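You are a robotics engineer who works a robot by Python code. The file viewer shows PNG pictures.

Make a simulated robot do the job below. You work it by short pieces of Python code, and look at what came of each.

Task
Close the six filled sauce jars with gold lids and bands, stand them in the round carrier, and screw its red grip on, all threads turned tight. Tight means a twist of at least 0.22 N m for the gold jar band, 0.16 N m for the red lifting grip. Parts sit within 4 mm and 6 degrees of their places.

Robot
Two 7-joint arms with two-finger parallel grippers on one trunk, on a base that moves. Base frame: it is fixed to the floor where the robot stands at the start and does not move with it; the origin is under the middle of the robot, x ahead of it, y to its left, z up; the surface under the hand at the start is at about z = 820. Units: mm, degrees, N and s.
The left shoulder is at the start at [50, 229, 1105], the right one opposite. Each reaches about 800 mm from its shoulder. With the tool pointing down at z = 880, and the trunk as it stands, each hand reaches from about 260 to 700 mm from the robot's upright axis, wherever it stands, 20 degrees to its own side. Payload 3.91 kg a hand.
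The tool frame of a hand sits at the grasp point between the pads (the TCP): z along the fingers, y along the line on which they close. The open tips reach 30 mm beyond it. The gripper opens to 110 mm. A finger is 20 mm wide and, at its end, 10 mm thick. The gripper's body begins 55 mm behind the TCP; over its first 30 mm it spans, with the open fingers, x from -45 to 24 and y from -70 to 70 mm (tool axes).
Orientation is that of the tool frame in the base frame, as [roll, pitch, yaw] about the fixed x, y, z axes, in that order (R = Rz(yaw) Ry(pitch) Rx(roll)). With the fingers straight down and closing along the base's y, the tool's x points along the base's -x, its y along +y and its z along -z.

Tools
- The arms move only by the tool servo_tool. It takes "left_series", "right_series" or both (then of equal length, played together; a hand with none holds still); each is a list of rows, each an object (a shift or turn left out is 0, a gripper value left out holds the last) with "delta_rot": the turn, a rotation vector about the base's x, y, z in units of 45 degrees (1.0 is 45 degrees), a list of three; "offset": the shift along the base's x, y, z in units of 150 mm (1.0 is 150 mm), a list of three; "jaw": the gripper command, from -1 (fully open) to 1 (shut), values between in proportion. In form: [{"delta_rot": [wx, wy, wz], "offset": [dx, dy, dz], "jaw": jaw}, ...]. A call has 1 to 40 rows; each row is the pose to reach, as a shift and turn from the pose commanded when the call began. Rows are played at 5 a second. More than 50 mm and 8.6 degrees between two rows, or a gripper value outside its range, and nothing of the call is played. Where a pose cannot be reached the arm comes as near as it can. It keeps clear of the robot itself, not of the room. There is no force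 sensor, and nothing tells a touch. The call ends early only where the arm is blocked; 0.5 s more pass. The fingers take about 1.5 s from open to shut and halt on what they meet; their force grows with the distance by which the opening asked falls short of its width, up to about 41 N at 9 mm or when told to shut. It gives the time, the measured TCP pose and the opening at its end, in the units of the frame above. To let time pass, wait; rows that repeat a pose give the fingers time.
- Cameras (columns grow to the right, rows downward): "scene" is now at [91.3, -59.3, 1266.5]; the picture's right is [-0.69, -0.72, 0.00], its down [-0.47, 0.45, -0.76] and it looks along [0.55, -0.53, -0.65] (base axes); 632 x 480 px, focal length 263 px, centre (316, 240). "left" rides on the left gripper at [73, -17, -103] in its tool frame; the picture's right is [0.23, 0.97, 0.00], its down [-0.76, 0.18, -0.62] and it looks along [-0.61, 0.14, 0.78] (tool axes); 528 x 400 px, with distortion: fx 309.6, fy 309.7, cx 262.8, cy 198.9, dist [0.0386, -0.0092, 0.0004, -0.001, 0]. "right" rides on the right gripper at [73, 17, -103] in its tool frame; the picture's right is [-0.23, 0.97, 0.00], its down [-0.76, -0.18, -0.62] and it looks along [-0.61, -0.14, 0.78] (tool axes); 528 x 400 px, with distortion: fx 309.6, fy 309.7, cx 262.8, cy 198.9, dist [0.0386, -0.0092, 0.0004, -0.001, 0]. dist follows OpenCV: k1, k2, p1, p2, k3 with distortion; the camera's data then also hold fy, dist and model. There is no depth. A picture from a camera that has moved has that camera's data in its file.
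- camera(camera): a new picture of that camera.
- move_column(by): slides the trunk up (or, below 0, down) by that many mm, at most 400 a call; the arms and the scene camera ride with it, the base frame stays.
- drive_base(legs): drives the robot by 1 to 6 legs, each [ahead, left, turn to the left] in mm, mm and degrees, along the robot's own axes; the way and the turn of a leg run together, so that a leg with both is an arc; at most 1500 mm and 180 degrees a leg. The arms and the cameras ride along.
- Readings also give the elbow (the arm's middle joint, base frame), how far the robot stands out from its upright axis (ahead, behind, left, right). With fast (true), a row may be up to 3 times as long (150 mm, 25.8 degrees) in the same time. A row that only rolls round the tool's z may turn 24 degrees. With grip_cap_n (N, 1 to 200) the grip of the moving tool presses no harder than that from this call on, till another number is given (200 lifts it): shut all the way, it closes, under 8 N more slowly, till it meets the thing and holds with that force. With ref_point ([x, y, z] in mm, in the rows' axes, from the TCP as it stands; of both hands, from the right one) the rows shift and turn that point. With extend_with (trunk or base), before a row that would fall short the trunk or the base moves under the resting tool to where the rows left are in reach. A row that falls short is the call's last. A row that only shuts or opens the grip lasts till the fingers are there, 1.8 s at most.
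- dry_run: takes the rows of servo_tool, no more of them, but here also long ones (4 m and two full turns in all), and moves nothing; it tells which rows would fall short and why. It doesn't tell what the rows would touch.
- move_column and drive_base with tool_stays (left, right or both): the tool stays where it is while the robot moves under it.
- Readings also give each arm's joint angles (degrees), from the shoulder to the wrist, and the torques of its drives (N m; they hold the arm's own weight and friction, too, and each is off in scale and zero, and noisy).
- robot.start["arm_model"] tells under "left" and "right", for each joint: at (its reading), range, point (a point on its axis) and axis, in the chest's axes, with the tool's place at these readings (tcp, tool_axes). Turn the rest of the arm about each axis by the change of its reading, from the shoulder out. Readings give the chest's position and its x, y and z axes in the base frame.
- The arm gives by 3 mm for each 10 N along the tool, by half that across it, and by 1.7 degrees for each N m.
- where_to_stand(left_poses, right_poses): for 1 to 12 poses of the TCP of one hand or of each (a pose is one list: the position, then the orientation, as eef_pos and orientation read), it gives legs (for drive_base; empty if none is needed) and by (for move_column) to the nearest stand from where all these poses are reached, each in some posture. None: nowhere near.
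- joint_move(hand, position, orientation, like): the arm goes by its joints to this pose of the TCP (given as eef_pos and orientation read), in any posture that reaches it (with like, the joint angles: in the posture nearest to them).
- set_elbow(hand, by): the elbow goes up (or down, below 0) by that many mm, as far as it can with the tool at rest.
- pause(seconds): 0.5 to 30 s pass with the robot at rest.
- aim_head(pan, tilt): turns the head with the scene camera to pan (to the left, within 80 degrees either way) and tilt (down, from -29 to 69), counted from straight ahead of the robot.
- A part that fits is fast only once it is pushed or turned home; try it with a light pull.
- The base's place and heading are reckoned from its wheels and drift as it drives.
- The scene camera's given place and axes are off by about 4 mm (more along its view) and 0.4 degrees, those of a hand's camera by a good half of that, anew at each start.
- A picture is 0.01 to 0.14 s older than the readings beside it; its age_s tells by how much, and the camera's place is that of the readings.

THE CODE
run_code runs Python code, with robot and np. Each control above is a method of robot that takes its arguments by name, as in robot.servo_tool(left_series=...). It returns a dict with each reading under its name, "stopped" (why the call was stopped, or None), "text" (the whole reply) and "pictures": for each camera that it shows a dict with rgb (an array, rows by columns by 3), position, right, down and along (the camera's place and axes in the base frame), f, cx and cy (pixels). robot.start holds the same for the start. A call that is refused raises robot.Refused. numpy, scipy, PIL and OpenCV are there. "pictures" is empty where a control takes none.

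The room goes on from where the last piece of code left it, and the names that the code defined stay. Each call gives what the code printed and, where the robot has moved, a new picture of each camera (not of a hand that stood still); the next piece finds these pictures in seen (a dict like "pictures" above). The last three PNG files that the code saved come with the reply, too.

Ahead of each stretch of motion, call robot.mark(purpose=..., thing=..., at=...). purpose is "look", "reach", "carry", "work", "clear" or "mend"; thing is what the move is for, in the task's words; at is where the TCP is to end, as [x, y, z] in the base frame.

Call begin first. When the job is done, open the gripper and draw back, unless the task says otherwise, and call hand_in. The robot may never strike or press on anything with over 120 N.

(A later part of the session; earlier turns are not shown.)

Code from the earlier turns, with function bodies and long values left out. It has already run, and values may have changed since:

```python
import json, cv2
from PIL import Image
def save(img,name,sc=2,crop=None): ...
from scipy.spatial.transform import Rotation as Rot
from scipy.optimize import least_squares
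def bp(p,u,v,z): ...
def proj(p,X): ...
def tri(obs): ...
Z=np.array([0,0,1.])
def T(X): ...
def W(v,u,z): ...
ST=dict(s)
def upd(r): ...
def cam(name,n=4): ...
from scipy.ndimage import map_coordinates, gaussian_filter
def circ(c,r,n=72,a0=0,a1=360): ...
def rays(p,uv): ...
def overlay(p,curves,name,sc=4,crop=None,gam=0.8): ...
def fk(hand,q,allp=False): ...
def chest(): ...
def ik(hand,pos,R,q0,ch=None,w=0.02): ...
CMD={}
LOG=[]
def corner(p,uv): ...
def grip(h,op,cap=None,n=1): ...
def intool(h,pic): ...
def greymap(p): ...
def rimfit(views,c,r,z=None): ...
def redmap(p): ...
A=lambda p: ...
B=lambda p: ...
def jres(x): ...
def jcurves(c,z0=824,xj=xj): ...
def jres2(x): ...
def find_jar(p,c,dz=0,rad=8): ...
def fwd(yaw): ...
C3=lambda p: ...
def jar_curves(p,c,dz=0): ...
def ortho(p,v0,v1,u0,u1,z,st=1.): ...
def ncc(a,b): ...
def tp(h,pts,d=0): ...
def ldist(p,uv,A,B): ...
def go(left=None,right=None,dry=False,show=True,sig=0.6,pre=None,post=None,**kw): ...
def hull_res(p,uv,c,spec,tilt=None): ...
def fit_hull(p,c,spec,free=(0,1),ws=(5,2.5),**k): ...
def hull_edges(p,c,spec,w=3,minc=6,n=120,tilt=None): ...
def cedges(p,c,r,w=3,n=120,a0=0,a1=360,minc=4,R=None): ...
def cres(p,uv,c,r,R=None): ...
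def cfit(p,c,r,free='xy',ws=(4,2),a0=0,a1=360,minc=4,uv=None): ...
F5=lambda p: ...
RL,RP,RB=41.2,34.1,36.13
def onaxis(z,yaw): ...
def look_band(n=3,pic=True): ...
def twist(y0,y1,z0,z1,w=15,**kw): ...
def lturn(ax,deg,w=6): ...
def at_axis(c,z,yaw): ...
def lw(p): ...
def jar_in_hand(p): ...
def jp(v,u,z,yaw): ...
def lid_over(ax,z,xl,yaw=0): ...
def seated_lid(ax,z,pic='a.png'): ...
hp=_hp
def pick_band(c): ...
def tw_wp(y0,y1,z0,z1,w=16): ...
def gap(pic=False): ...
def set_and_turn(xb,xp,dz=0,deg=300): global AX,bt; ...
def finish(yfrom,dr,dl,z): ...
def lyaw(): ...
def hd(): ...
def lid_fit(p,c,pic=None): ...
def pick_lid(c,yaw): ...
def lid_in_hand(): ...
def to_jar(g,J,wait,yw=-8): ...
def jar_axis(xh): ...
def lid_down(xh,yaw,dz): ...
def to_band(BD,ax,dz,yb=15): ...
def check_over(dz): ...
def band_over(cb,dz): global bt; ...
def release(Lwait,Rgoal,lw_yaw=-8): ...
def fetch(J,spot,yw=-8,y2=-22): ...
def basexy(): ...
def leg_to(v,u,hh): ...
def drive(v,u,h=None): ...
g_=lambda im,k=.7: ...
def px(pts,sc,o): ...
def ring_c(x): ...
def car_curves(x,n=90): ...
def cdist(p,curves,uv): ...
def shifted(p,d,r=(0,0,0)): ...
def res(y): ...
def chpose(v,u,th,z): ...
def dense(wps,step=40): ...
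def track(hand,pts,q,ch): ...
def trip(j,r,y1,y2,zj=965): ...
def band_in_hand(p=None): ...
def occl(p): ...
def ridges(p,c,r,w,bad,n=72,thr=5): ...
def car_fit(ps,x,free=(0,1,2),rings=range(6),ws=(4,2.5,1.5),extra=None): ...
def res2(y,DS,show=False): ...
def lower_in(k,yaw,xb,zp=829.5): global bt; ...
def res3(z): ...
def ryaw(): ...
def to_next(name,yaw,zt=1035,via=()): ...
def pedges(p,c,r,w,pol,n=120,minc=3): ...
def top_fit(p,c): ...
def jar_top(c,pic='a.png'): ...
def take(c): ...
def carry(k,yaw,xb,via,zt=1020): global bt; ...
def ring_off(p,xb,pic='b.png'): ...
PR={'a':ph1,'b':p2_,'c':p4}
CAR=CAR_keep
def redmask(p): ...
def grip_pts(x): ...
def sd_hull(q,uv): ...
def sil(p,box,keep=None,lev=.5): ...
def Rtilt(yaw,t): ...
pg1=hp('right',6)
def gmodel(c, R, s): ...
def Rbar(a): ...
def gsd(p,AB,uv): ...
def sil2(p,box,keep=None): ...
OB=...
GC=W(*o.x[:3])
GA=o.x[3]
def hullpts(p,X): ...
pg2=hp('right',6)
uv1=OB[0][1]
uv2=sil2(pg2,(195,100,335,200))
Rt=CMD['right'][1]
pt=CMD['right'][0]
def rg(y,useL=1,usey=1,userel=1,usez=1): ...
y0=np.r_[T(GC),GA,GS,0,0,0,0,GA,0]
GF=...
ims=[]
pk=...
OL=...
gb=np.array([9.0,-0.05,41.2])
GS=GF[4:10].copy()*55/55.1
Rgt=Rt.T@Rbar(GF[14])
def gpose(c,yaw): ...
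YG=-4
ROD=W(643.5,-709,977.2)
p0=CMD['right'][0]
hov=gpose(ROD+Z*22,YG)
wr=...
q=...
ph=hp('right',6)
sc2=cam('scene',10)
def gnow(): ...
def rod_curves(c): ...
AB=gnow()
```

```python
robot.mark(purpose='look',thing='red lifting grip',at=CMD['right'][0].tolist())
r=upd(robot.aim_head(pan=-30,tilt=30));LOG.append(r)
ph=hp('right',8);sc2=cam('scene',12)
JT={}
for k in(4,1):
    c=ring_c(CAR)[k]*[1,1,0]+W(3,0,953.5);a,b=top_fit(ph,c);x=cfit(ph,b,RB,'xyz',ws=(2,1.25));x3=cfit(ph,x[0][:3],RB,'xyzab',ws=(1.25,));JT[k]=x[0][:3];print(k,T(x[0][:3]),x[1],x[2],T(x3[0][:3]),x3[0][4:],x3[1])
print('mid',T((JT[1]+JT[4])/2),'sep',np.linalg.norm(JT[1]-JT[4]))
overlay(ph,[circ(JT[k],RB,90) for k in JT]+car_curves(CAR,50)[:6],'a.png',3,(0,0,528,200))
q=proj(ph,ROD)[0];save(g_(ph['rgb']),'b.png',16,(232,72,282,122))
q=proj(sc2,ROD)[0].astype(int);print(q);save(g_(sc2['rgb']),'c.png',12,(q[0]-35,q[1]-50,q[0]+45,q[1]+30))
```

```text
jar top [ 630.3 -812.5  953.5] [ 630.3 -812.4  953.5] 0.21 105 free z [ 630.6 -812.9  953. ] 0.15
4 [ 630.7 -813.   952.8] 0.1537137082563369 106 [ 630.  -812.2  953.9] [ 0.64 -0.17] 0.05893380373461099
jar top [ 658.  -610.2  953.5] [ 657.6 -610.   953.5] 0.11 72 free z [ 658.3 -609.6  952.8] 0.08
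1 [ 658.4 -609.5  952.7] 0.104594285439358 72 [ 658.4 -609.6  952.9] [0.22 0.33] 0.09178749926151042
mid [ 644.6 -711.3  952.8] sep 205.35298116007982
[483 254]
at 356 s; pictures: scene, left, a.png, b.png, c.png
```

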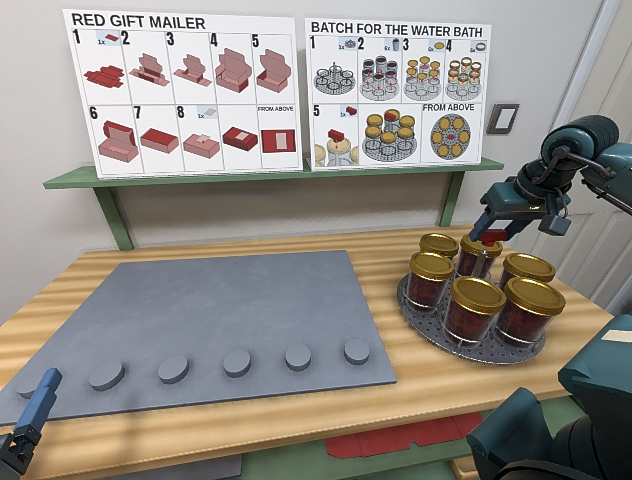

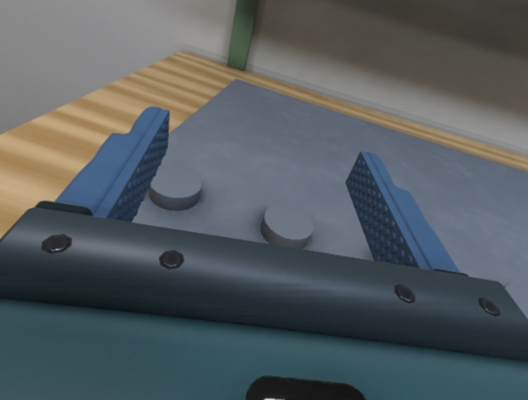

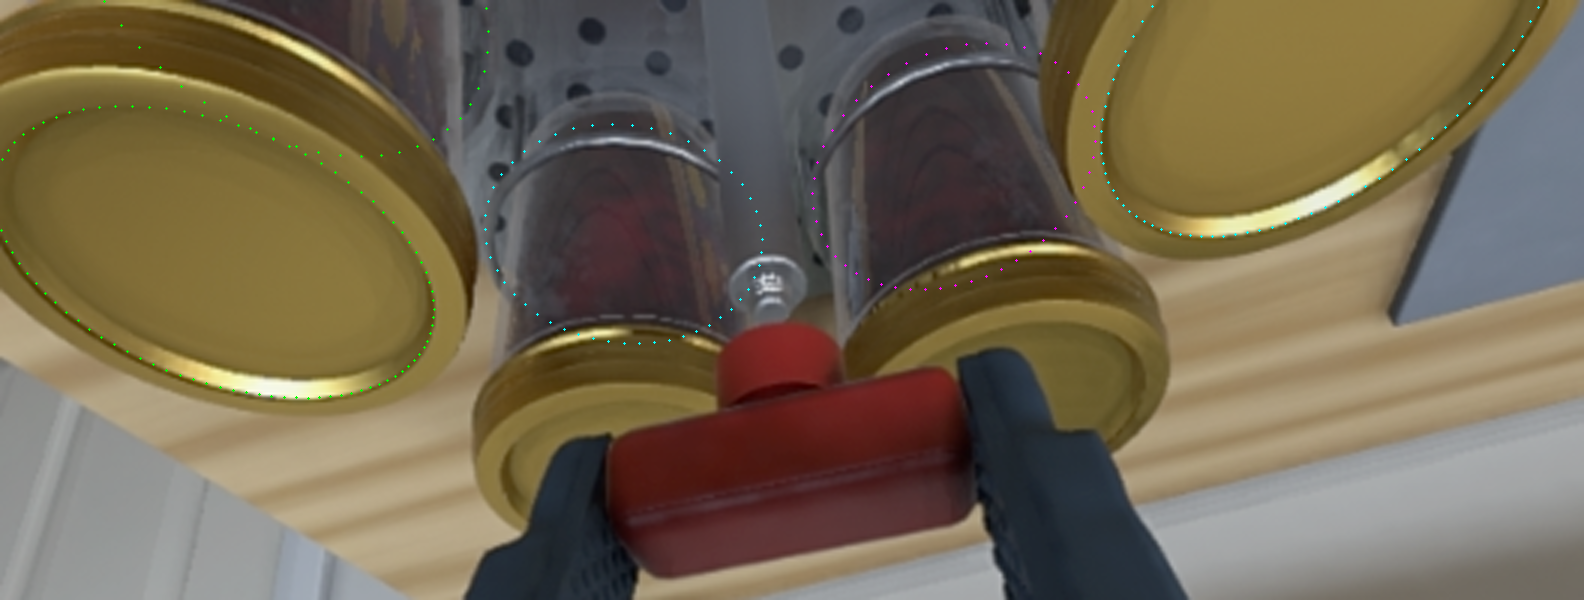

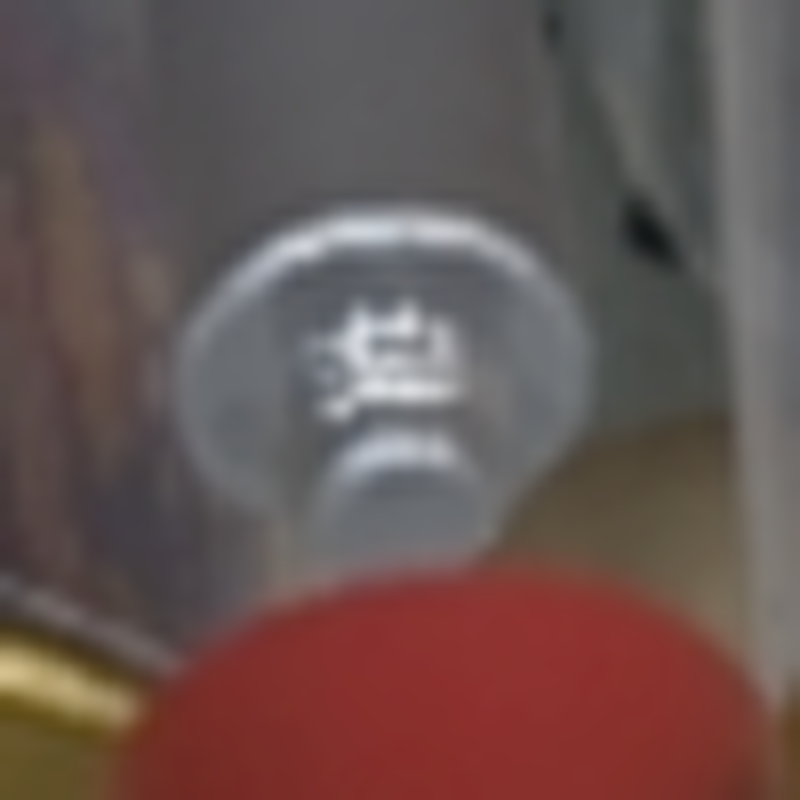

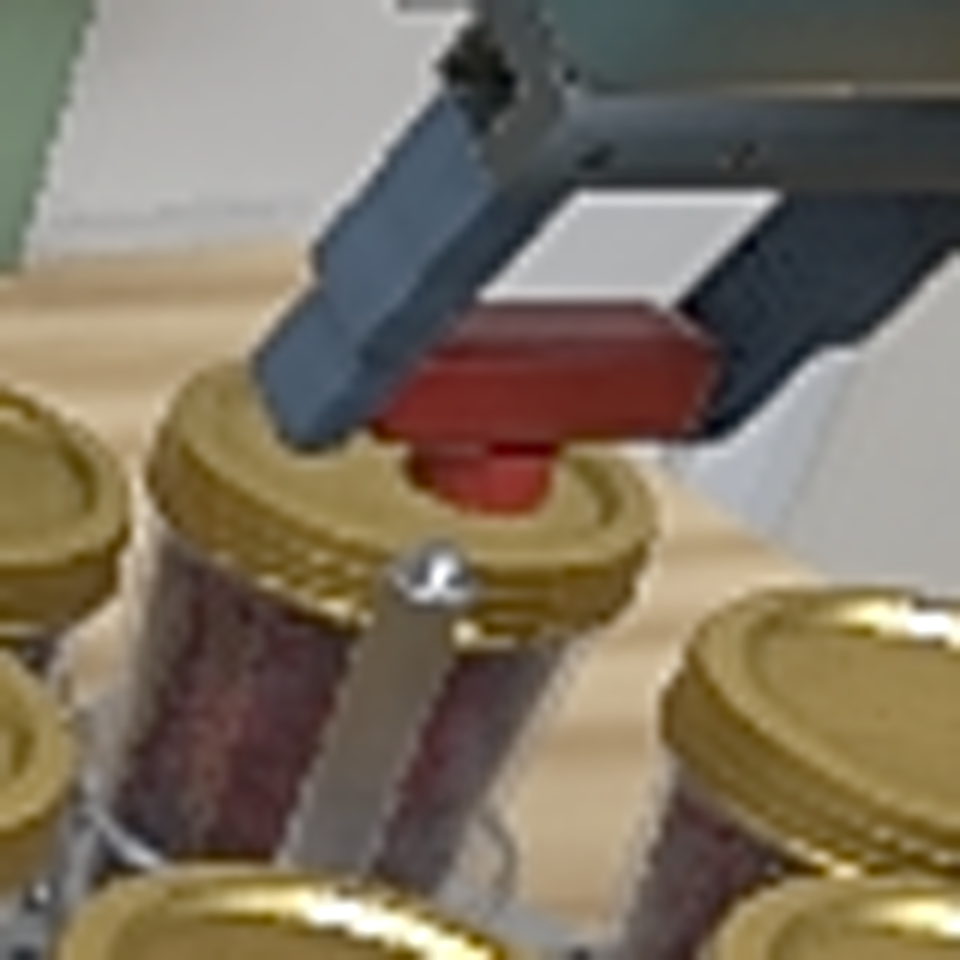

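```python
uvs=px([(178,380),(205,305),(280,235),(390,210),(490,235),(565,300),(592,375),(572,440),(195,450),(235,500)],16,(232,72))
for z in(975.5,976.5,977.5,978.5,979.5):
    a=cfit(ph,W(646,-709,z),6.9,'xyr',ws=(1,),uv=uvs);print(z,T(a[0][:3]).round(2),a[0][3].round(2),round(a[1],2))
a=cfit(ph,W(646,-709,977),6.9,'xyz',ws=(1,),uv=uvs);print('r=6.9',T(a[0][:3]))
mid=(JT[1]+JT[4])/2;cp=ph['position']
for s_ in(1,206.9/205.35): print(s_,T(cp+(mid-cp)*s_))
print('boss',T(CMD['right'][0]+CMD['right'][1]@gb))
# scene: grip silhouette and rod edges
def edge_pts(p,X0,X1,side_vec,n=14,w=2,feat=None):
    im=p['rgb'].astype(float);out=[];A=proj(p,np.linspace(X0,X1,n));d=A[-1]-A[0];d/=np.linalg.norm(d);nr=np.array([d[1],-d[0]]);ts=np.arange(-w,w+.01,.1)
    for a in A:
        pr_=np.stack([gaussian_filter(map_coordinates(im[...,k],(a+ts[:,None]*nr).T[::-1],order=3),3) for k in range(3)],1);g=np.linalg.norm(np.gradient(pr_,axis=0),axis=1);i=g.argmax()
        if 1<i<len(ts)-2: out.append(a+ts[i]*nr)
    return np.array(out)
def scene_pair(s,show='a.png',zr=(905,970)):
    AB=gnow();q=proj(s,CMD['right'][0]+CMD['right'][1]@gb)[0].astype(int)
    uv=sil2(s,(q[0]-18,q[1]-25,q[0]+24,q[1]+6))
    vd=(ROD-s['position'])*[1,1,0];vd/=np.linalg.norm(vd);lat=np.cross(Z,vd)
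    cb=CMD['right'][0]+CMD['right'][1]@gb;d=np.zeros(3)
    def dv(y): return lat*y[0]+Z*y[1]
    y=np.zeros(2)
    for it in range(3):
        sh=[a+dv(y) for a in AB];sB=sd_hull(proj(s,sh[1]),uv);sA=sd_hull(proj(s,sh[0]),uv);k=(np.abs(sB)<(3.5,1.5,.8)[it])&(sA>1)
        y=least_squares(lambda y:sd_hull(proj(s,AB[1]+dv(y[:2])),uv[k])-y[2],np.r_[y,0],loss='soft_l1',f_scale=.2).x;e=y[2];y=y[:2]
    off=y[0]+((ROD-cb)@lat)*0;L=[]
    for it in range(2):
        E=[edge_pts(s,np.r_[ROD[:2],zr[0]]+lat*(off+sg*6.9),np.r_[ROD[:2],zr[1]]+lat*(off+sg*6.9),None,w=2-it*.8) for sg in(1,-1)];L=[]
        for e_ in E:
            D=rays(s,e_);t=((ROD-s['position'])@vd)/(D@vd);X=s['position']+D*t[:,None];L.append(((X-ROD)@lat,X[:,2]))
        off=(np.median(L[0][0])+np.median(L[1][0]))/2
    for l,z in L: print(l.round(1),np.polyfit(z-977,l,1).round(3))
    print('lat dir',T(lat).round(2),'boss lat',((cb-ROD)@lat+y[0]).round(2),'dz',y[1].round(2),'e',e.round(2),'rod lat',off.round(2),'rod-boss',(off-(cb-ROD)@lat-y[0]).round(2))
    overlay(s,[AB[1]+dv(y),hullpts(s,AB[0]+dv(y))]+[np.linspace(np.r_[ROD[:2],zr[0]],np.r_[ROD[:2],977],30)+lat*(off+sg*6.9) for sg in(1,-1)]+rod_curves(ROD+lat*off+Z*y[1]),show,14,(q[0]-35,q[1]-25,q[0]+25,q[1]+45))
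scene_pair(sc2)
```

```text
975.5 [ 648.7 -710.5  975.5] 7.21 0.11
976.5 [ 647.8 -710.3  976.5] 7.15 0.11
977.5 [ 646.8 -710.1  977.5] 7.09 0.11
978.5 [ 645.8 -709.9  978.5] 7.04 0.11
979.5 [ 644.9 -709.7  979.5] 6.98 0.11
r=6.9 [ 643.4 -709.4  981. ]
1 [ 644.6 -711.3  952.8]
1.0075480886291697 [ 645.5 -711.5  951.6]
boss [ 643.5 -709.   999.2]
[-4.9 -6.4 -4.3 -5.1 -6.  -6.4 -6.2 -6.3 -6.  -6.3 -5.6 -5.8 -6.1 -6.5] [-0.02 -6.48]
[-20.3 -18.3 -18.5 -20.5 -17.8 -18.  -18.2 -19.2 -18.3 -18.7 -18.9 -19.2
 -19.9 -20.3] [ -0.01 -19.34]
lat dir [ 0.7  0.7 -0. ] boss lat -12.95 dz 30.33 e 13.96 rod lat -12.43 rod-boss 0.52
at 356 s; pictures: a.png
```

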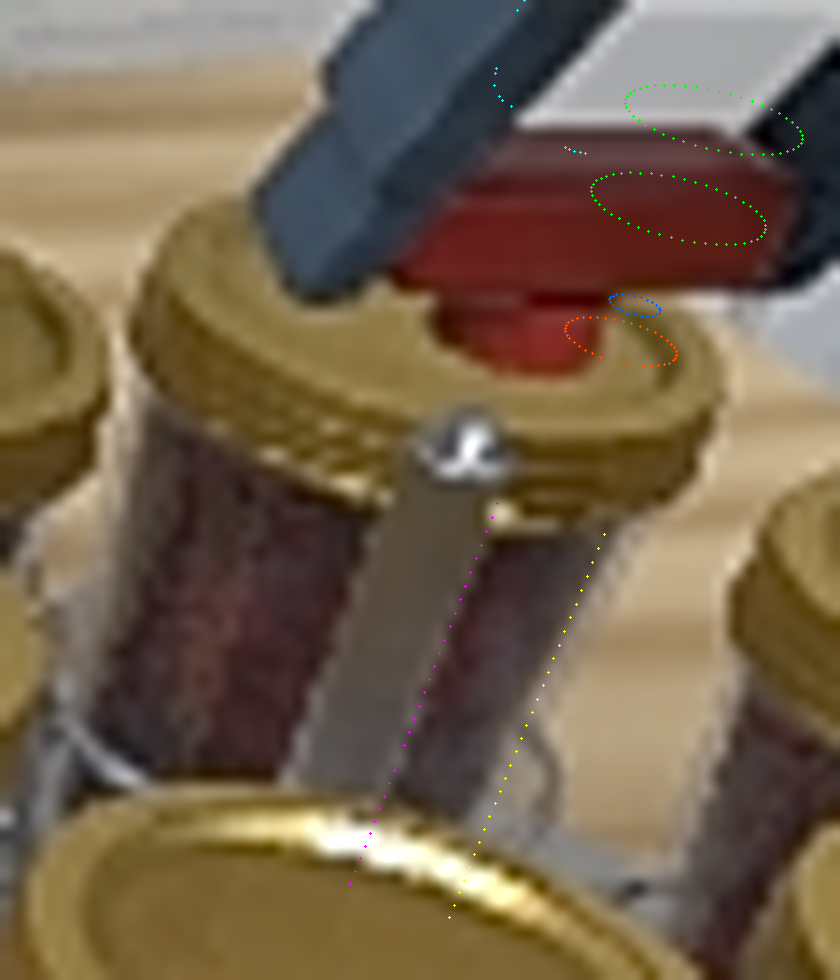

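```python
def latz(s,uv):
    vd=(ROD-s['position'])*[1,1,0];vd/=np.linalg.norm(vd);lat=np.cross(Z,vd);D=rays(s,uv);t=((ROD-s['position'])@vd)/(D@vd);X=s['position']+D*t[:,None];return (X-ROD)@lat,X[:,2]
def rect(s,name,l=(-32,32),z=(900,1045),k=8):
    vd=(ROD-s['position'])*[1,1,0];vd/=np.linalg.norm(vd);lat=np.cross(Z,vd)
    ll=np.arange(l[1],l[0],-1/k);zz=np.arange(z[1],z[0],-1/k);Lg,Zg=np.meshgrid(ll,zz)
    X=ROD*[1,1,0]+Lg[...,None]*lat+Zg[...,None]*Z;q=proj(s,X.reshape(-1,3))
    im=np.stack([map_coordinates(s['rgb'][...,c].astype(float),q.T[::-1],order=3) for c in range(3)],1).reshape(*Lg.shape,3)
    if name: Image.fromarray(g_(np.clip(im,0,255))).save(name)
    return im,ll,zz,T(lat)
def col_edges(im,ll,zz,z0,z1,guess,w=3):
    pr_=im[(zz>=z0)&(zz<=z1)].mean(0);g=np.linalg.norm(np.gradient(pr_,axis=0),axis=1);out=[]
    for a in guess:
        m=np.where(np.abs(ll-a)<w)[0];i=m[g[m].argmax()];k=np.arange(i-12,i+13);wt=np.maximum(g[k]-.5*g[i],0);out.append((ll[k]*wt).sum()/wt.sum())
    return np.array(out)
im,ll,zz,latd=rect(sc2,'a.png');print(latd)
for z0,z1 in((905,920),(920,935),(935,950),(950,962),(962,974)):
    e=col_edges(im,ll,zz,z0,z1,(8,-6));print('rod',z0,z1,e.round(2),e.mean().round(2),(e[0]-e[1]).round(2))
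for z0,z1 in((1001,1004),(1003,1006),(1005,1008)):
    e=col_edges(im,ll,zz,z0,z1,(10.5,-10.5));print('boss',z0,z1,e.round(2),e.mean().round(2),(e[0]-e[1]).round(2))
```

```text
[ 0.7  0.7 -0. ]
rod 905 920 [ 9.27 -7.79] 0.74 17.06
rod 920 935 [ 8.44 -5.97] 1.24 14.41
rod 935 950 [ 8.44 -6.07] 1.18 14.51
rod 950 962 [ 8.26 -5.94] 1.16 14.2
rod 962 974 [ 8.84 -6.66] 1.09 15.5
boss 1001 1004 [ 11.07 -10.06] 0.5 21.13
boss 1003 1006 [ 10.94 -10.52] 0.21 21.46
boss 1005 1008 [ 10.8  -10.31] 0.24 21.11
at 356 s; pictures: a.png
```

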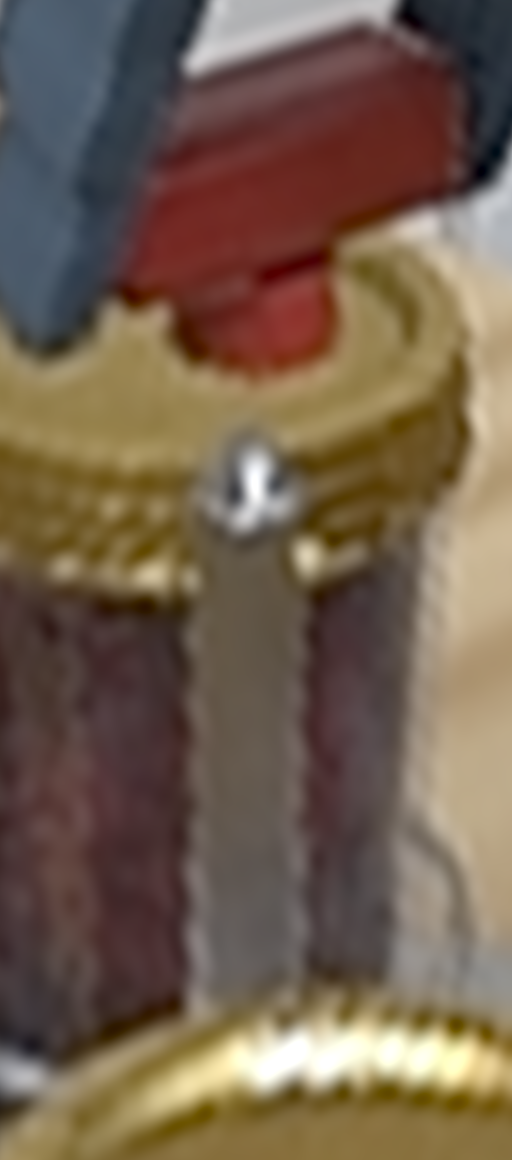

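```python
RT=W(645.45,-709.85,978.8)
robot.mark(purpose='carry',thing='red lifting grip',at=gpose(RT+Z*2,YG)['p'].tolist())
go(right=[dict(gpose(RT+Z*12,YG),v=6),dict(gpose(RT+Z*7.6,YG),v=3)])
def look2(tag='',zb=None):
    ph=hp('right',8);s=cam('scene',12);cb=CMD['right'][0]+CMD['right'][1]@gb
    im,ll,zz,latd=rect(s,'b.png',z=(930,1030),k=10);rod=np.mean([col_edges(im,ll,zz,a,b,(8,-6)).mean() for a,b in((932,945),(945,960))])
    z0=(cb[2] if zb is None else zb)+3.7;bs=[col_edges(im,ll,zz,z0+a,z0+b,(11.5,-9.5)) for a,b in((-2,1),(0,3),(2,5))]
    print('scene rod',rod.round(2),'boss',[b.mean().round(2) for b in bs],[(b[0]-b[1]).round(1) for b in bs])
    AB=gnow();overlay(ph,[AB[1],hullpts(ph,AB[0])]+rod_curves(RT)+[circ(RT-Z*d,7,40) for d in(10,20)],'a.png',10,(200,50,320,160));return ph,s
ph,s=look2()
```

```text
rows 5 t 357.1 stopped None
right [ 634.3 -709.5 1027.2] err [-1.9 -0.3 -0.3] rot [-0.  -0.2  0.2] open 55.3 q [99.4, 108.0, -78.1, 109.9, -97.8, 88.4, -151.9] elbow [ 292.3 -807.3 1091.6] tq [2.17, -1.98, 5.79, -0.22, -0.38, -0.42, 0.23]
scene rod 1.24 boss [np.float64(-1.04), np.float64(0.13), np.float64(0.22)] [np.float64(22.3), np.float64(20.8), np.float64(21.4)]
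at 357 s; pictures: scene, right, b.png, a.png
```

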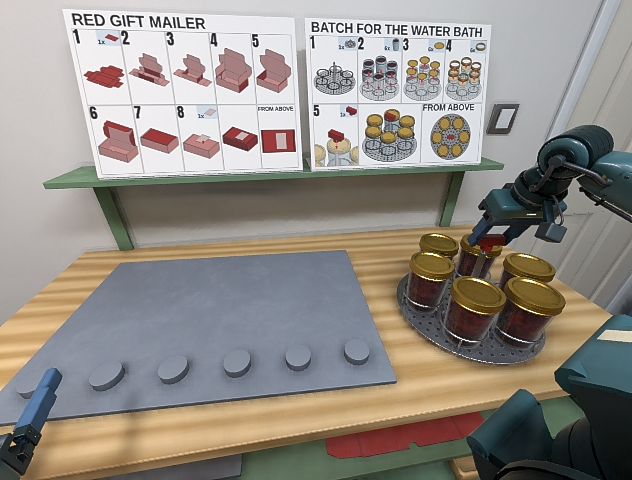

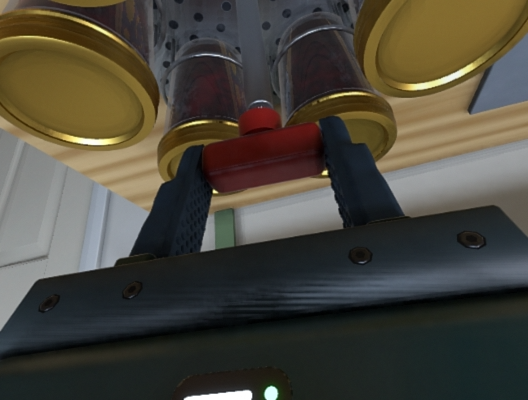

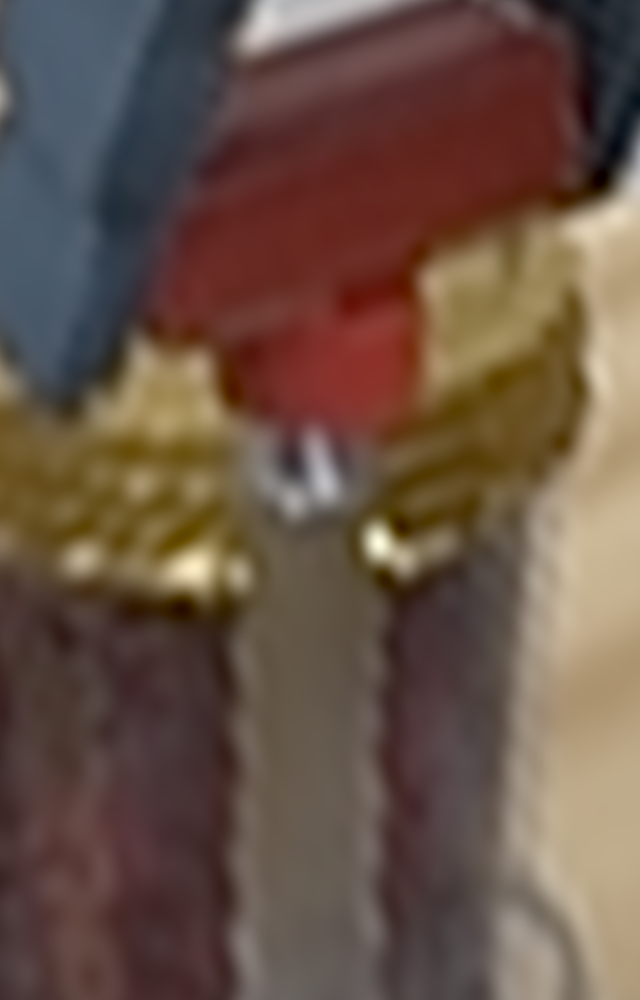

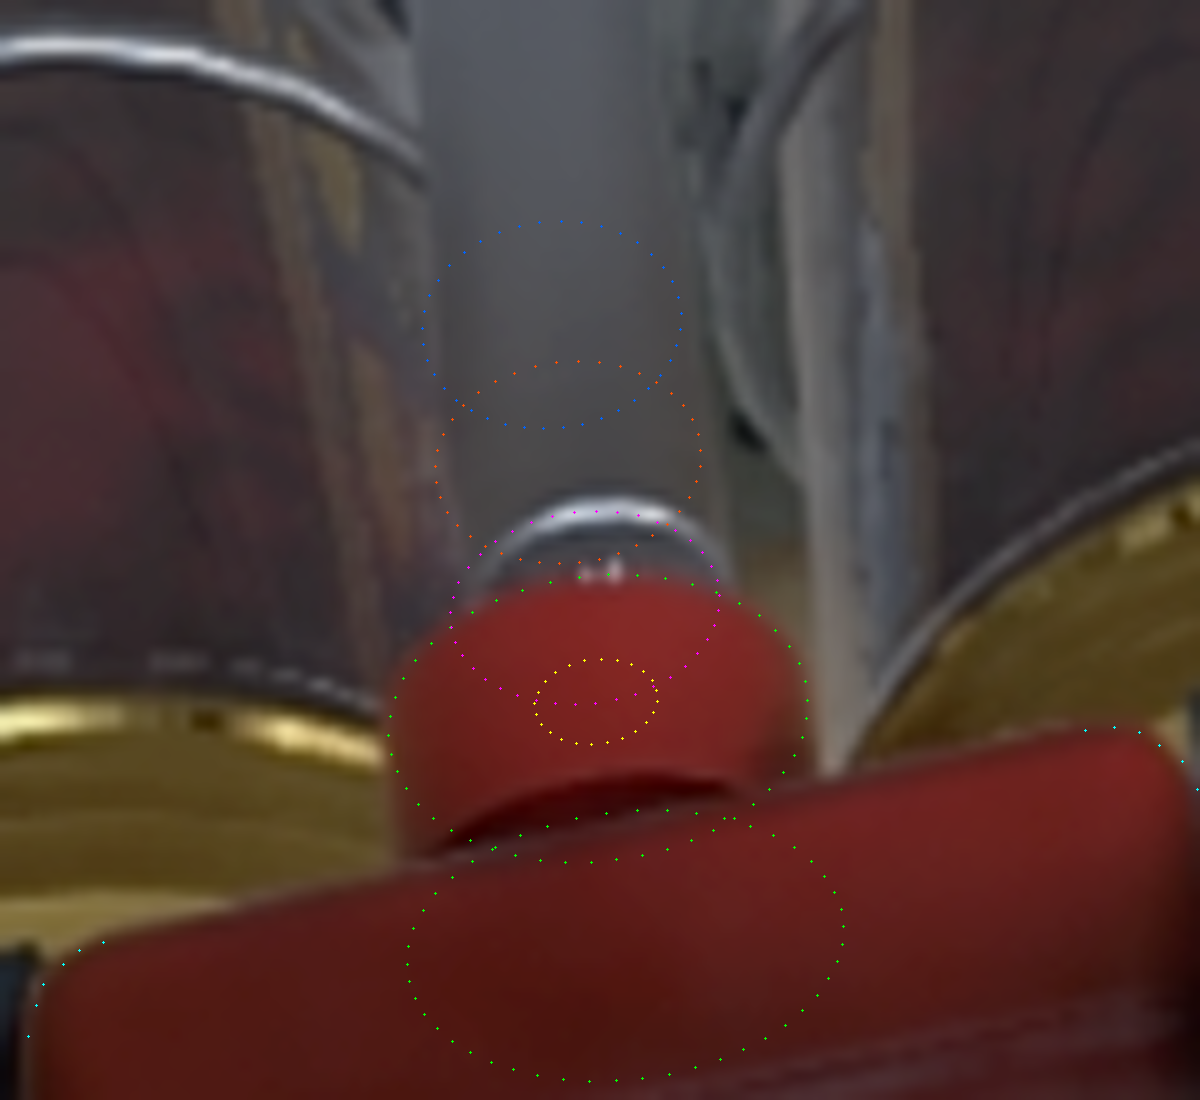

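```python
def jar_shift(ph,ref=JT,ks=(4,1)):
    D=[]
    for k in ks:
        x=cfit(ph,ref[k],RB,'xyz',ws=(4,2.5,1.25,1.25));D.append(x[0][:3]-ref[k]);print(k,T(x[0][:3]).round(2),round(x[1],2),x[2])
    print('shift',[T(d).round(2) for d in D]);return np.mean(D,0)
d=jar_shift(ph)
uvs=px([(478,580),(505,540),(550,510),(610,497),(670,510),(710,540),(733,585)],10,(200,50))
for z in(977.5,978.2,978.8):
    a=cfit(ph,W(646,-709,z),7.05,'xy',ws=(1,),uv=uvs);print(z,T(a[0][:3]).round(2),round(a[1],2))
print('rod by jars',T(RT+d))
overlay(ph,[circ(JT[k]+d,RB,90) for k in JT],'a.png',3,(0,0,528,200))
```

```text
4 [ 631.4 -812.4  952. ] 0.14 94
1 [ 659.2 -608.7  951.7] 0.09 72
shift [array([ 0.7,  0.6, -0.8]), array([ 0.8,  0.8, -0.9])]
977.5 [ 646.5 -709.3  977.5] 0.2
978.2 [ 645.8 -709.2  978.2] 0.19
978.8 [ 645.2 -709.1  978.8] 0.19
rod by jars [ 646.2 -709.1  977.9]
at 357 s; pictures: a.png
```

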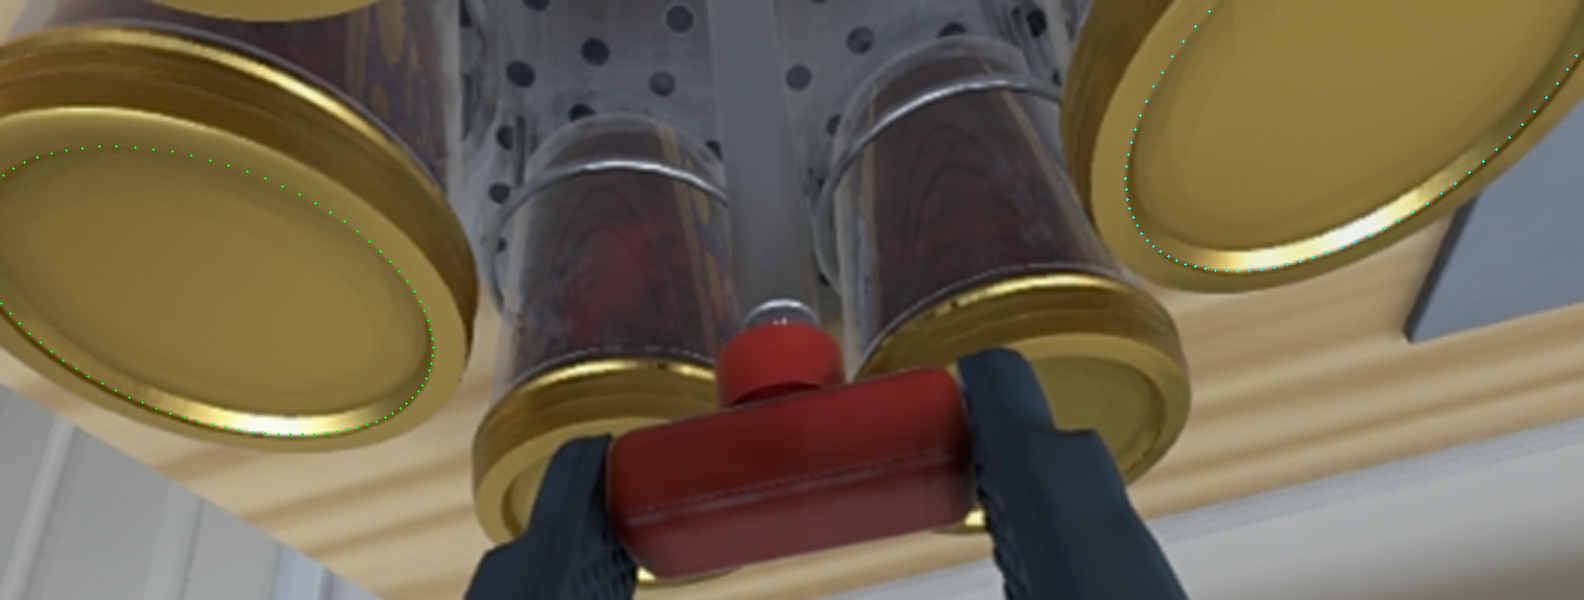

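```python
RT=RT+d;JT={k:JT[k]+d for k in JT}
go(right=[dict(gpose(RT+Z*7.3,YG),v=1.5),dict(gpose(RT+Z*2.6,YG),v=2)])
ph,s=look2();d=jar_shift(ph,JT)
def grip_in_hand(ph):
    t=intool('right',ph);uv=sil2(ph,(195,98,335,200));c0=gb.copy()
    for w in(2,.8):
        AB=gmodel(c0,Rgt,GS);k=np.abs(gsd(t,AB,uv))<w
        o=least_squares(lambda y:gsd(t,gmodel(y[:3],Rot.from_rotvec(np.radians(y[3:])).as_matrix()@Rgt,GS),uv[k]),np.r_[c0,0,0,0],loss='soft_l1',f_scale=.2)
    print('grip in hand',o.x.round(2),k.sum(),np.median(np.abs(o.fun)).round(2));return o.x
grip_in_hand(pg2);grip_in_hand(ph)
```

```text
rows 6 t 358.4 stopped None
right [ 635.  -707.5 1023.7] err [-2.  1.  2.] rot [-0.2 -0.4  0. ] open 55.3 q [99.0, 108.2, -78.6, 110.1, -97.9, 87.5, -151.7] elbow [ 291.7 -810.8 1089.5] tq [0.74, -2.68, 4.21, -0.7, -0.49, -0.41, 0.27]
scene rod 1.1 boss [np.float64(2.92), np.float64(1.91), np.float64(1.61)] [np.float64(19.9), np.float64(18.0), np.float64(19.7)]
4 [ 632.  -812.9  949.9] 0.14 94
1 [ 659.9 -608.9  949.6] 0.09 75
shift [array([ 0.6, -0.6, -2. ]), array([ 0.7, -0.1, -2.2])]
grip in hand [ 9.15 -0.2  41.07  0.68  0.37  0.39] 420 0.18
grip in hand [ 9.61 -0.1  40.5  -0.4   1.08 -0.59] 292 0.18
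at 358 s; pictures: scene, right, left, b.png, a.png
```

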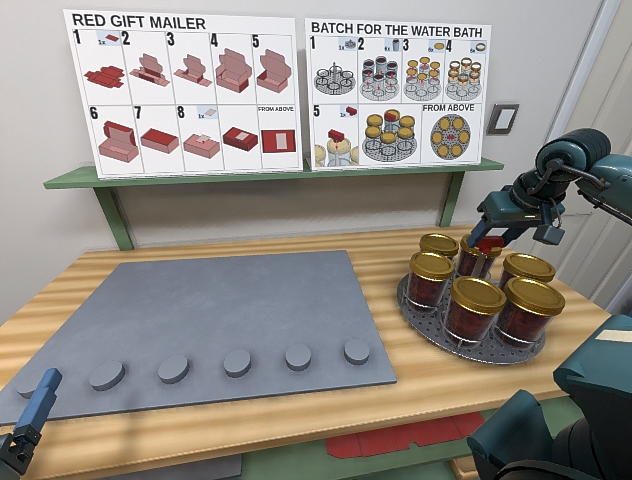

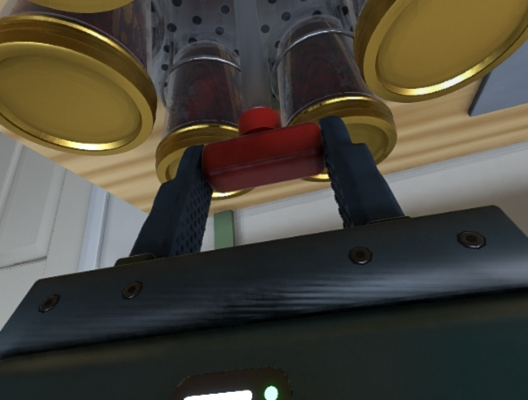

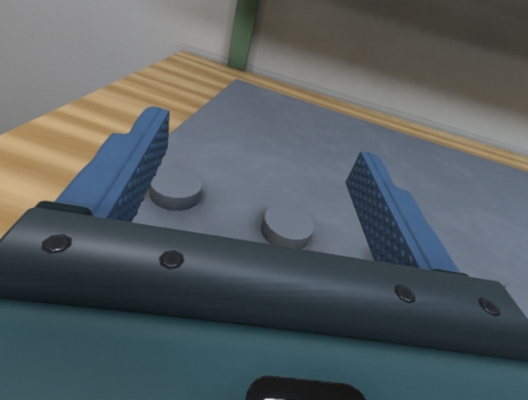

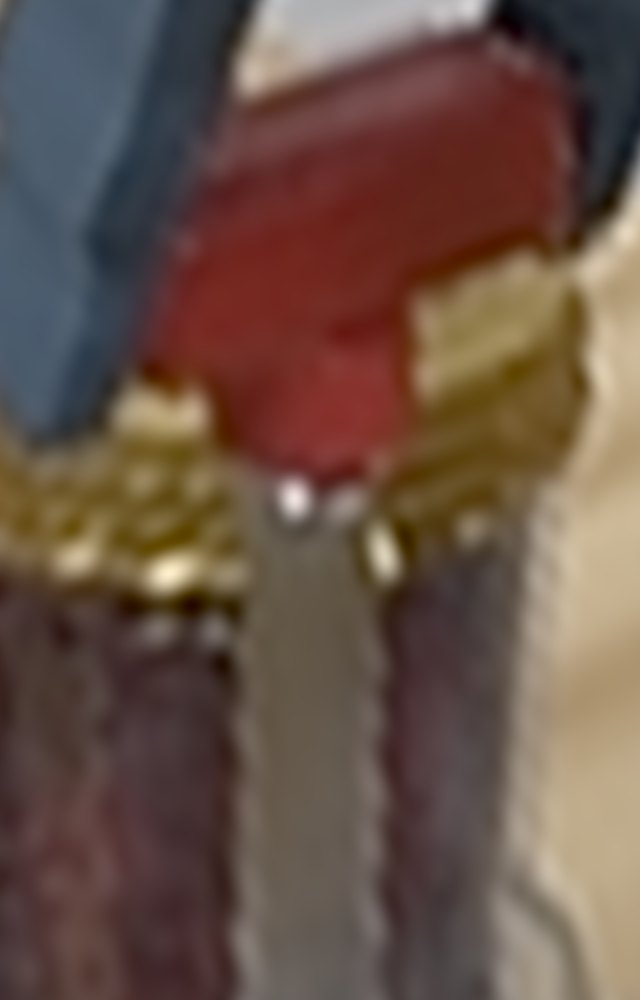

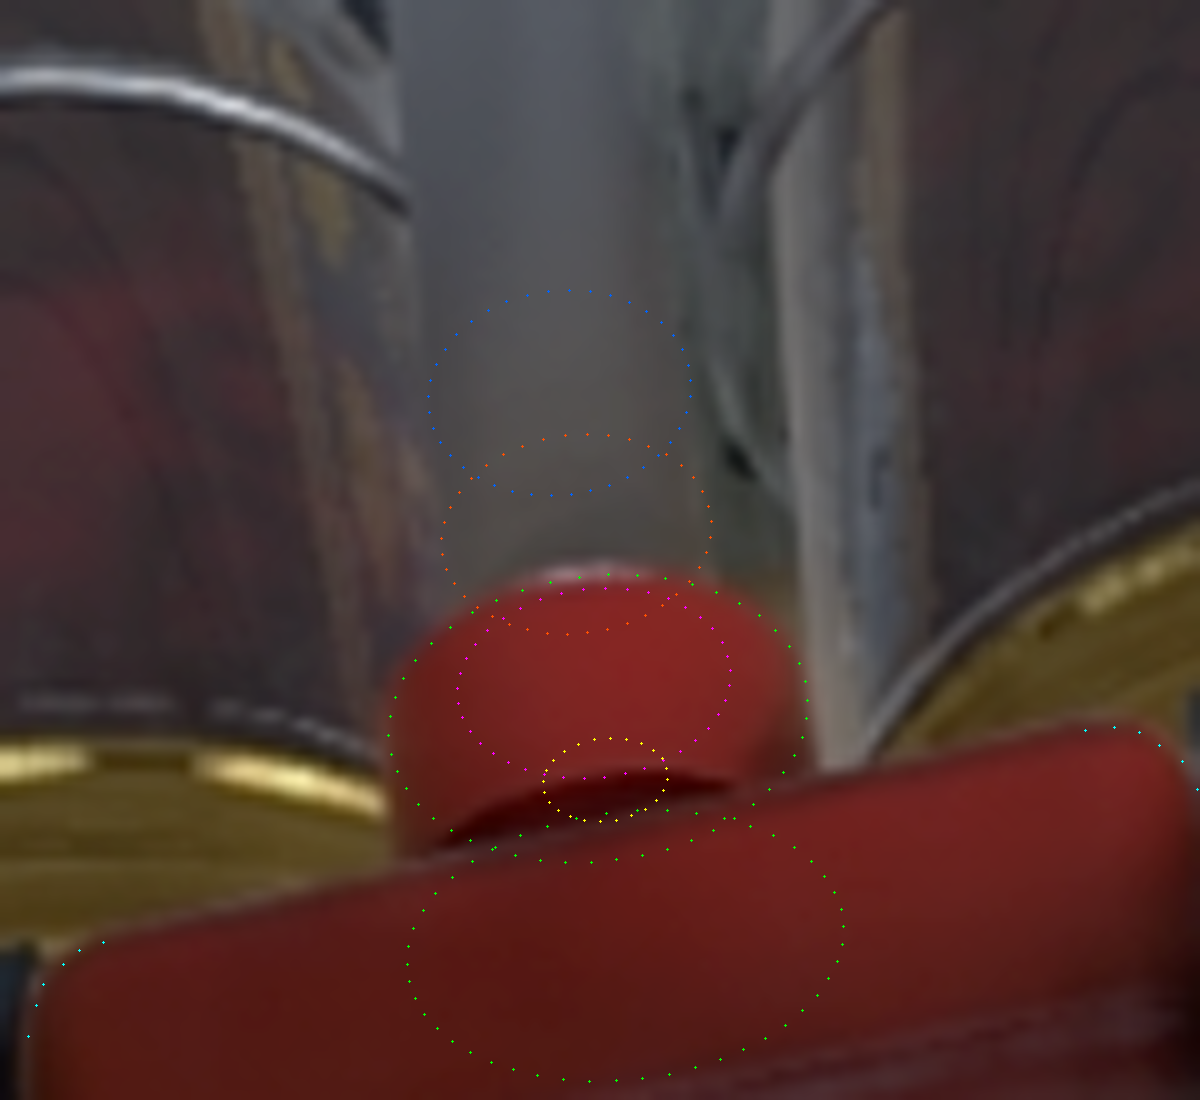

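```python
RC_=RT+W(.3,-.2,0);n=9;Y1=YG-82
wr=[dict(gpose(RC_+Z*(2.6-.6*k/n),YG+(Y1-YG)*k/n),w=8) for k in range(1,n+1)]
r=go(right=wr,dry=True)
if 'every row' in r['text']:
    robot.mark(purpose='work',thing='red lifting grip',at=wr[-1]['p'].tolist())
    go(right=wr)
    ph=hp('right',8);s=cam('scene',12);rect(s,'b.png',z=(930,1030),k=10);grip_in_hand(ph)
    AB=gnow();overlay(ph,[AB[1],hullpts(ph,AB[0])]+rod_curves(RT)+[circ(RT-Z*d,7,40) for d in(10,20)],'a.png',10,(200,50,320,160))
```

```text
13 every row is in reach
rows 13 t 363.1 stopped None
right [ 641.5 -701.1 1023.6] err [-4.4 -1.   2.5] rot [-0.3  0.1  0. ] open 55.3 q [-0.2, 120.4, -9.7, 100.1, -84.0, 87.5, -62.9] elbow [ 370.5 -740.6 1255.5] tq [4.95, 9.51, 5.72, -2.92, -0.19, -1.36, 0.22]
grip in hand [ 9.57 -0.12 40.61 -0.28  0.46 -0.13] 184 0.16
at 363 s; pictures: scene, right, left, b.png, a.png
```

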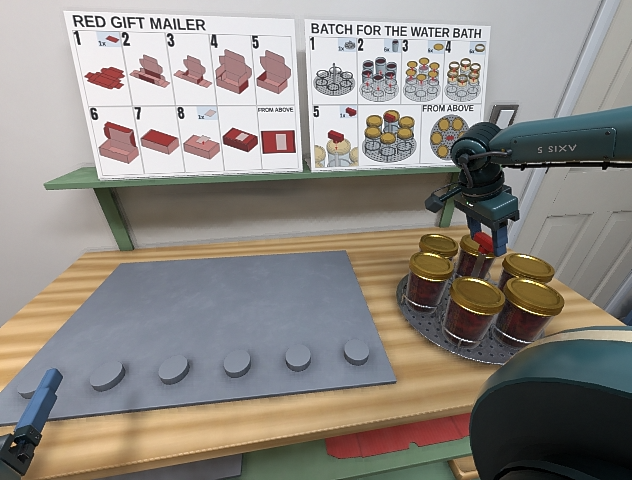

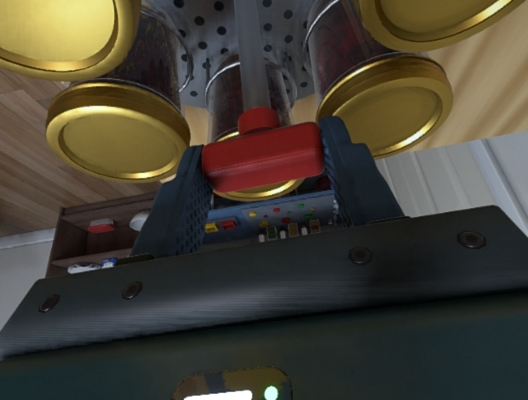

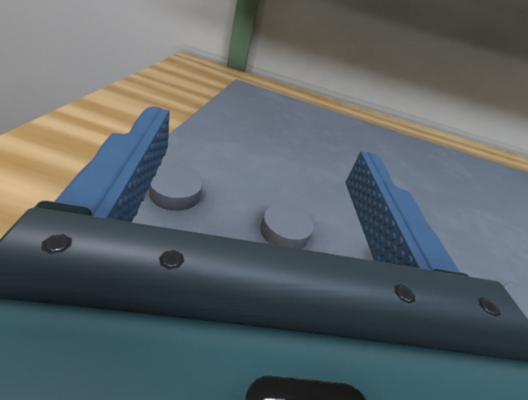

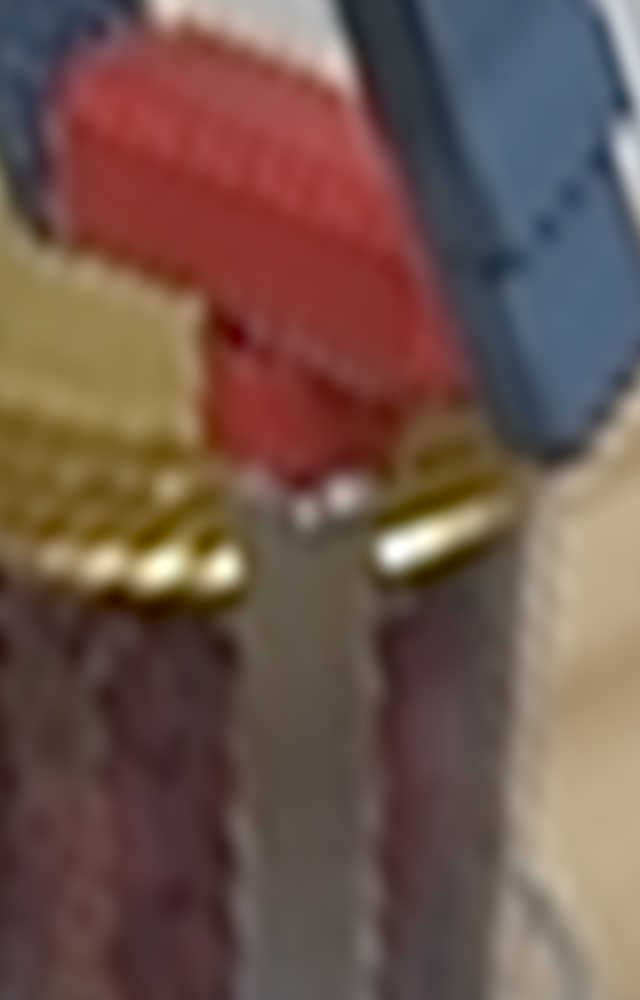

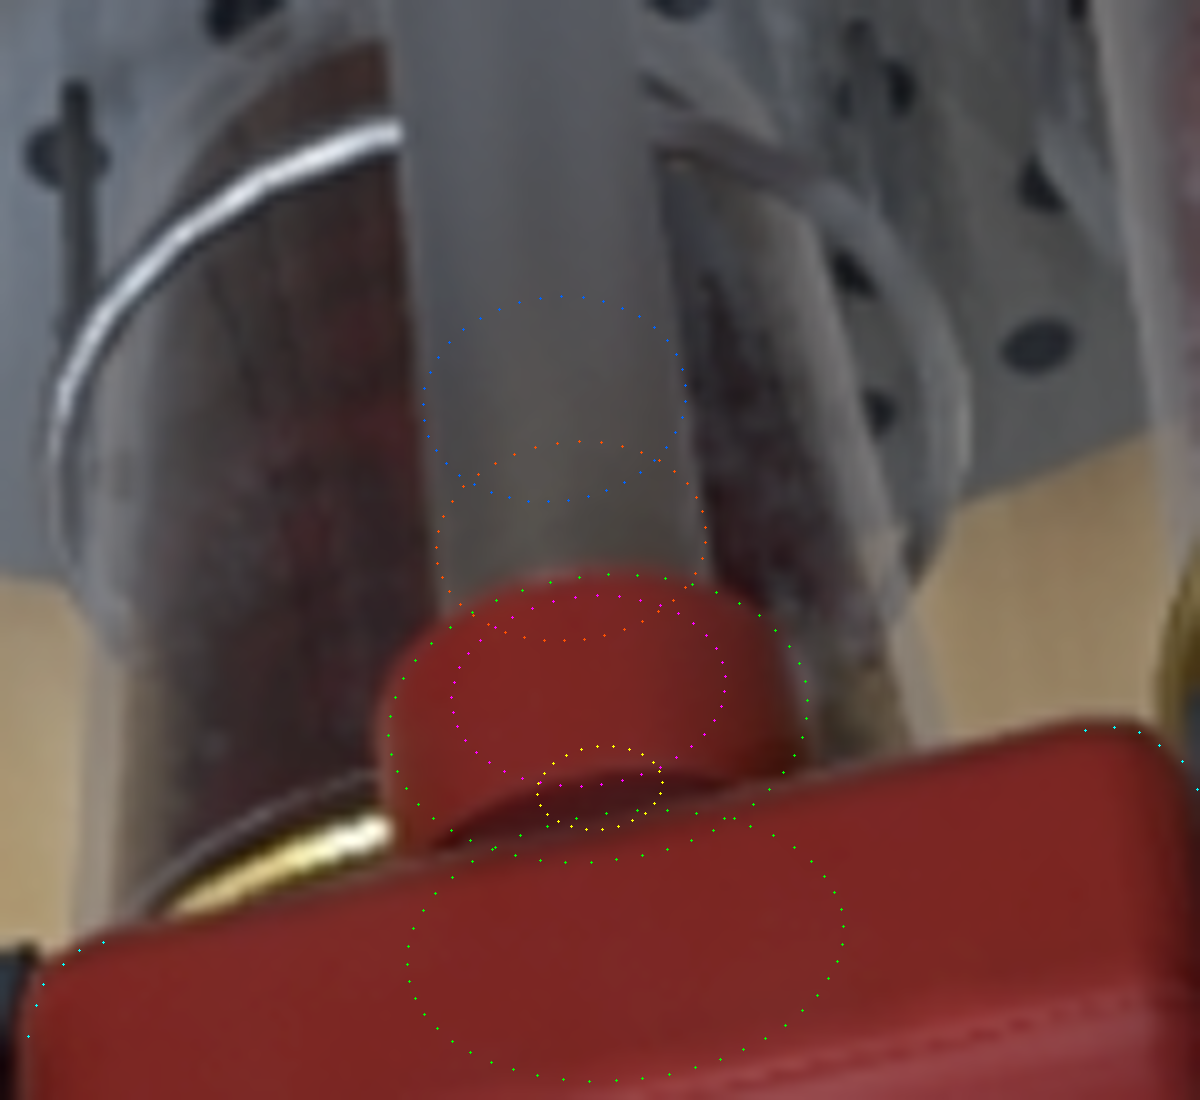

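```python
RB_=RC_+W(-1.5,-.4,0);zb=RT[2]+4.0+22.2;Y2=Y1+90
def upose(c,z,yaw,t=0): R=Rtilt(yaw,t);return dict(p=np.r_[c[:2],z]-R@np.array([0,0,19.]),R=R)
wr=[dict(upose(RB_,zb+1,Y1+90*k/9,25*(1-k/9)),w=8.3,op=72 if k<8 else 52) for k in range(1,10)]
q=np.array(ST['right_joint angles'])
for w_ in wr[2::3]:
    q,e=ik('right',w_['p'],w_['R'],q);print(q.round(),round(e,1))
r=go(right=wr,dry=True)
if 'every row' in r['text']:
    robot.mark(purpose='reach',thing='red lifting grip',at=wr[-1]['p'].tolist())
    go(right=wr,pre={'right':72})
    ph=hp('right',8);s=cam('scene',12);rect(s,'b.png',z=(930,1030),k=10)
    AB=gmodel(np.r_[RB_[:2],RT[2]+4],Rbar(90+Y1),GS);overlay(ph,[AB[1],hullpts(ph,AB[0])],'a.png',6,(170,60,370,240))
```

```text
[ 17. 117. -22. 102. -81.  80. -97.] 0.0
[  24.  113.  -26.   96.  -75.   83. -134.] 0.0
[  17.  107.  -15.   87.  -73.   93. -167.] 0.0
14 every row is in reach
rows 14 t 366.7 stopped None
right [ 644.1 -709.2 1024.7] err [-0.9  0.5  0.6] rot [-0.1 -0.2 -0.1] open 51.8 q [21.2, 106.0, -17.2, 88.6, -75.4, 94.8, -166.0] elbow [ 351.5 -786.7 1183.5] tq [4.72, 11.72, 5.71, -1.76, -0.18, 0.05, 0.21]
at 367 s; pictures: scene, right, left, b.png, a.png
```

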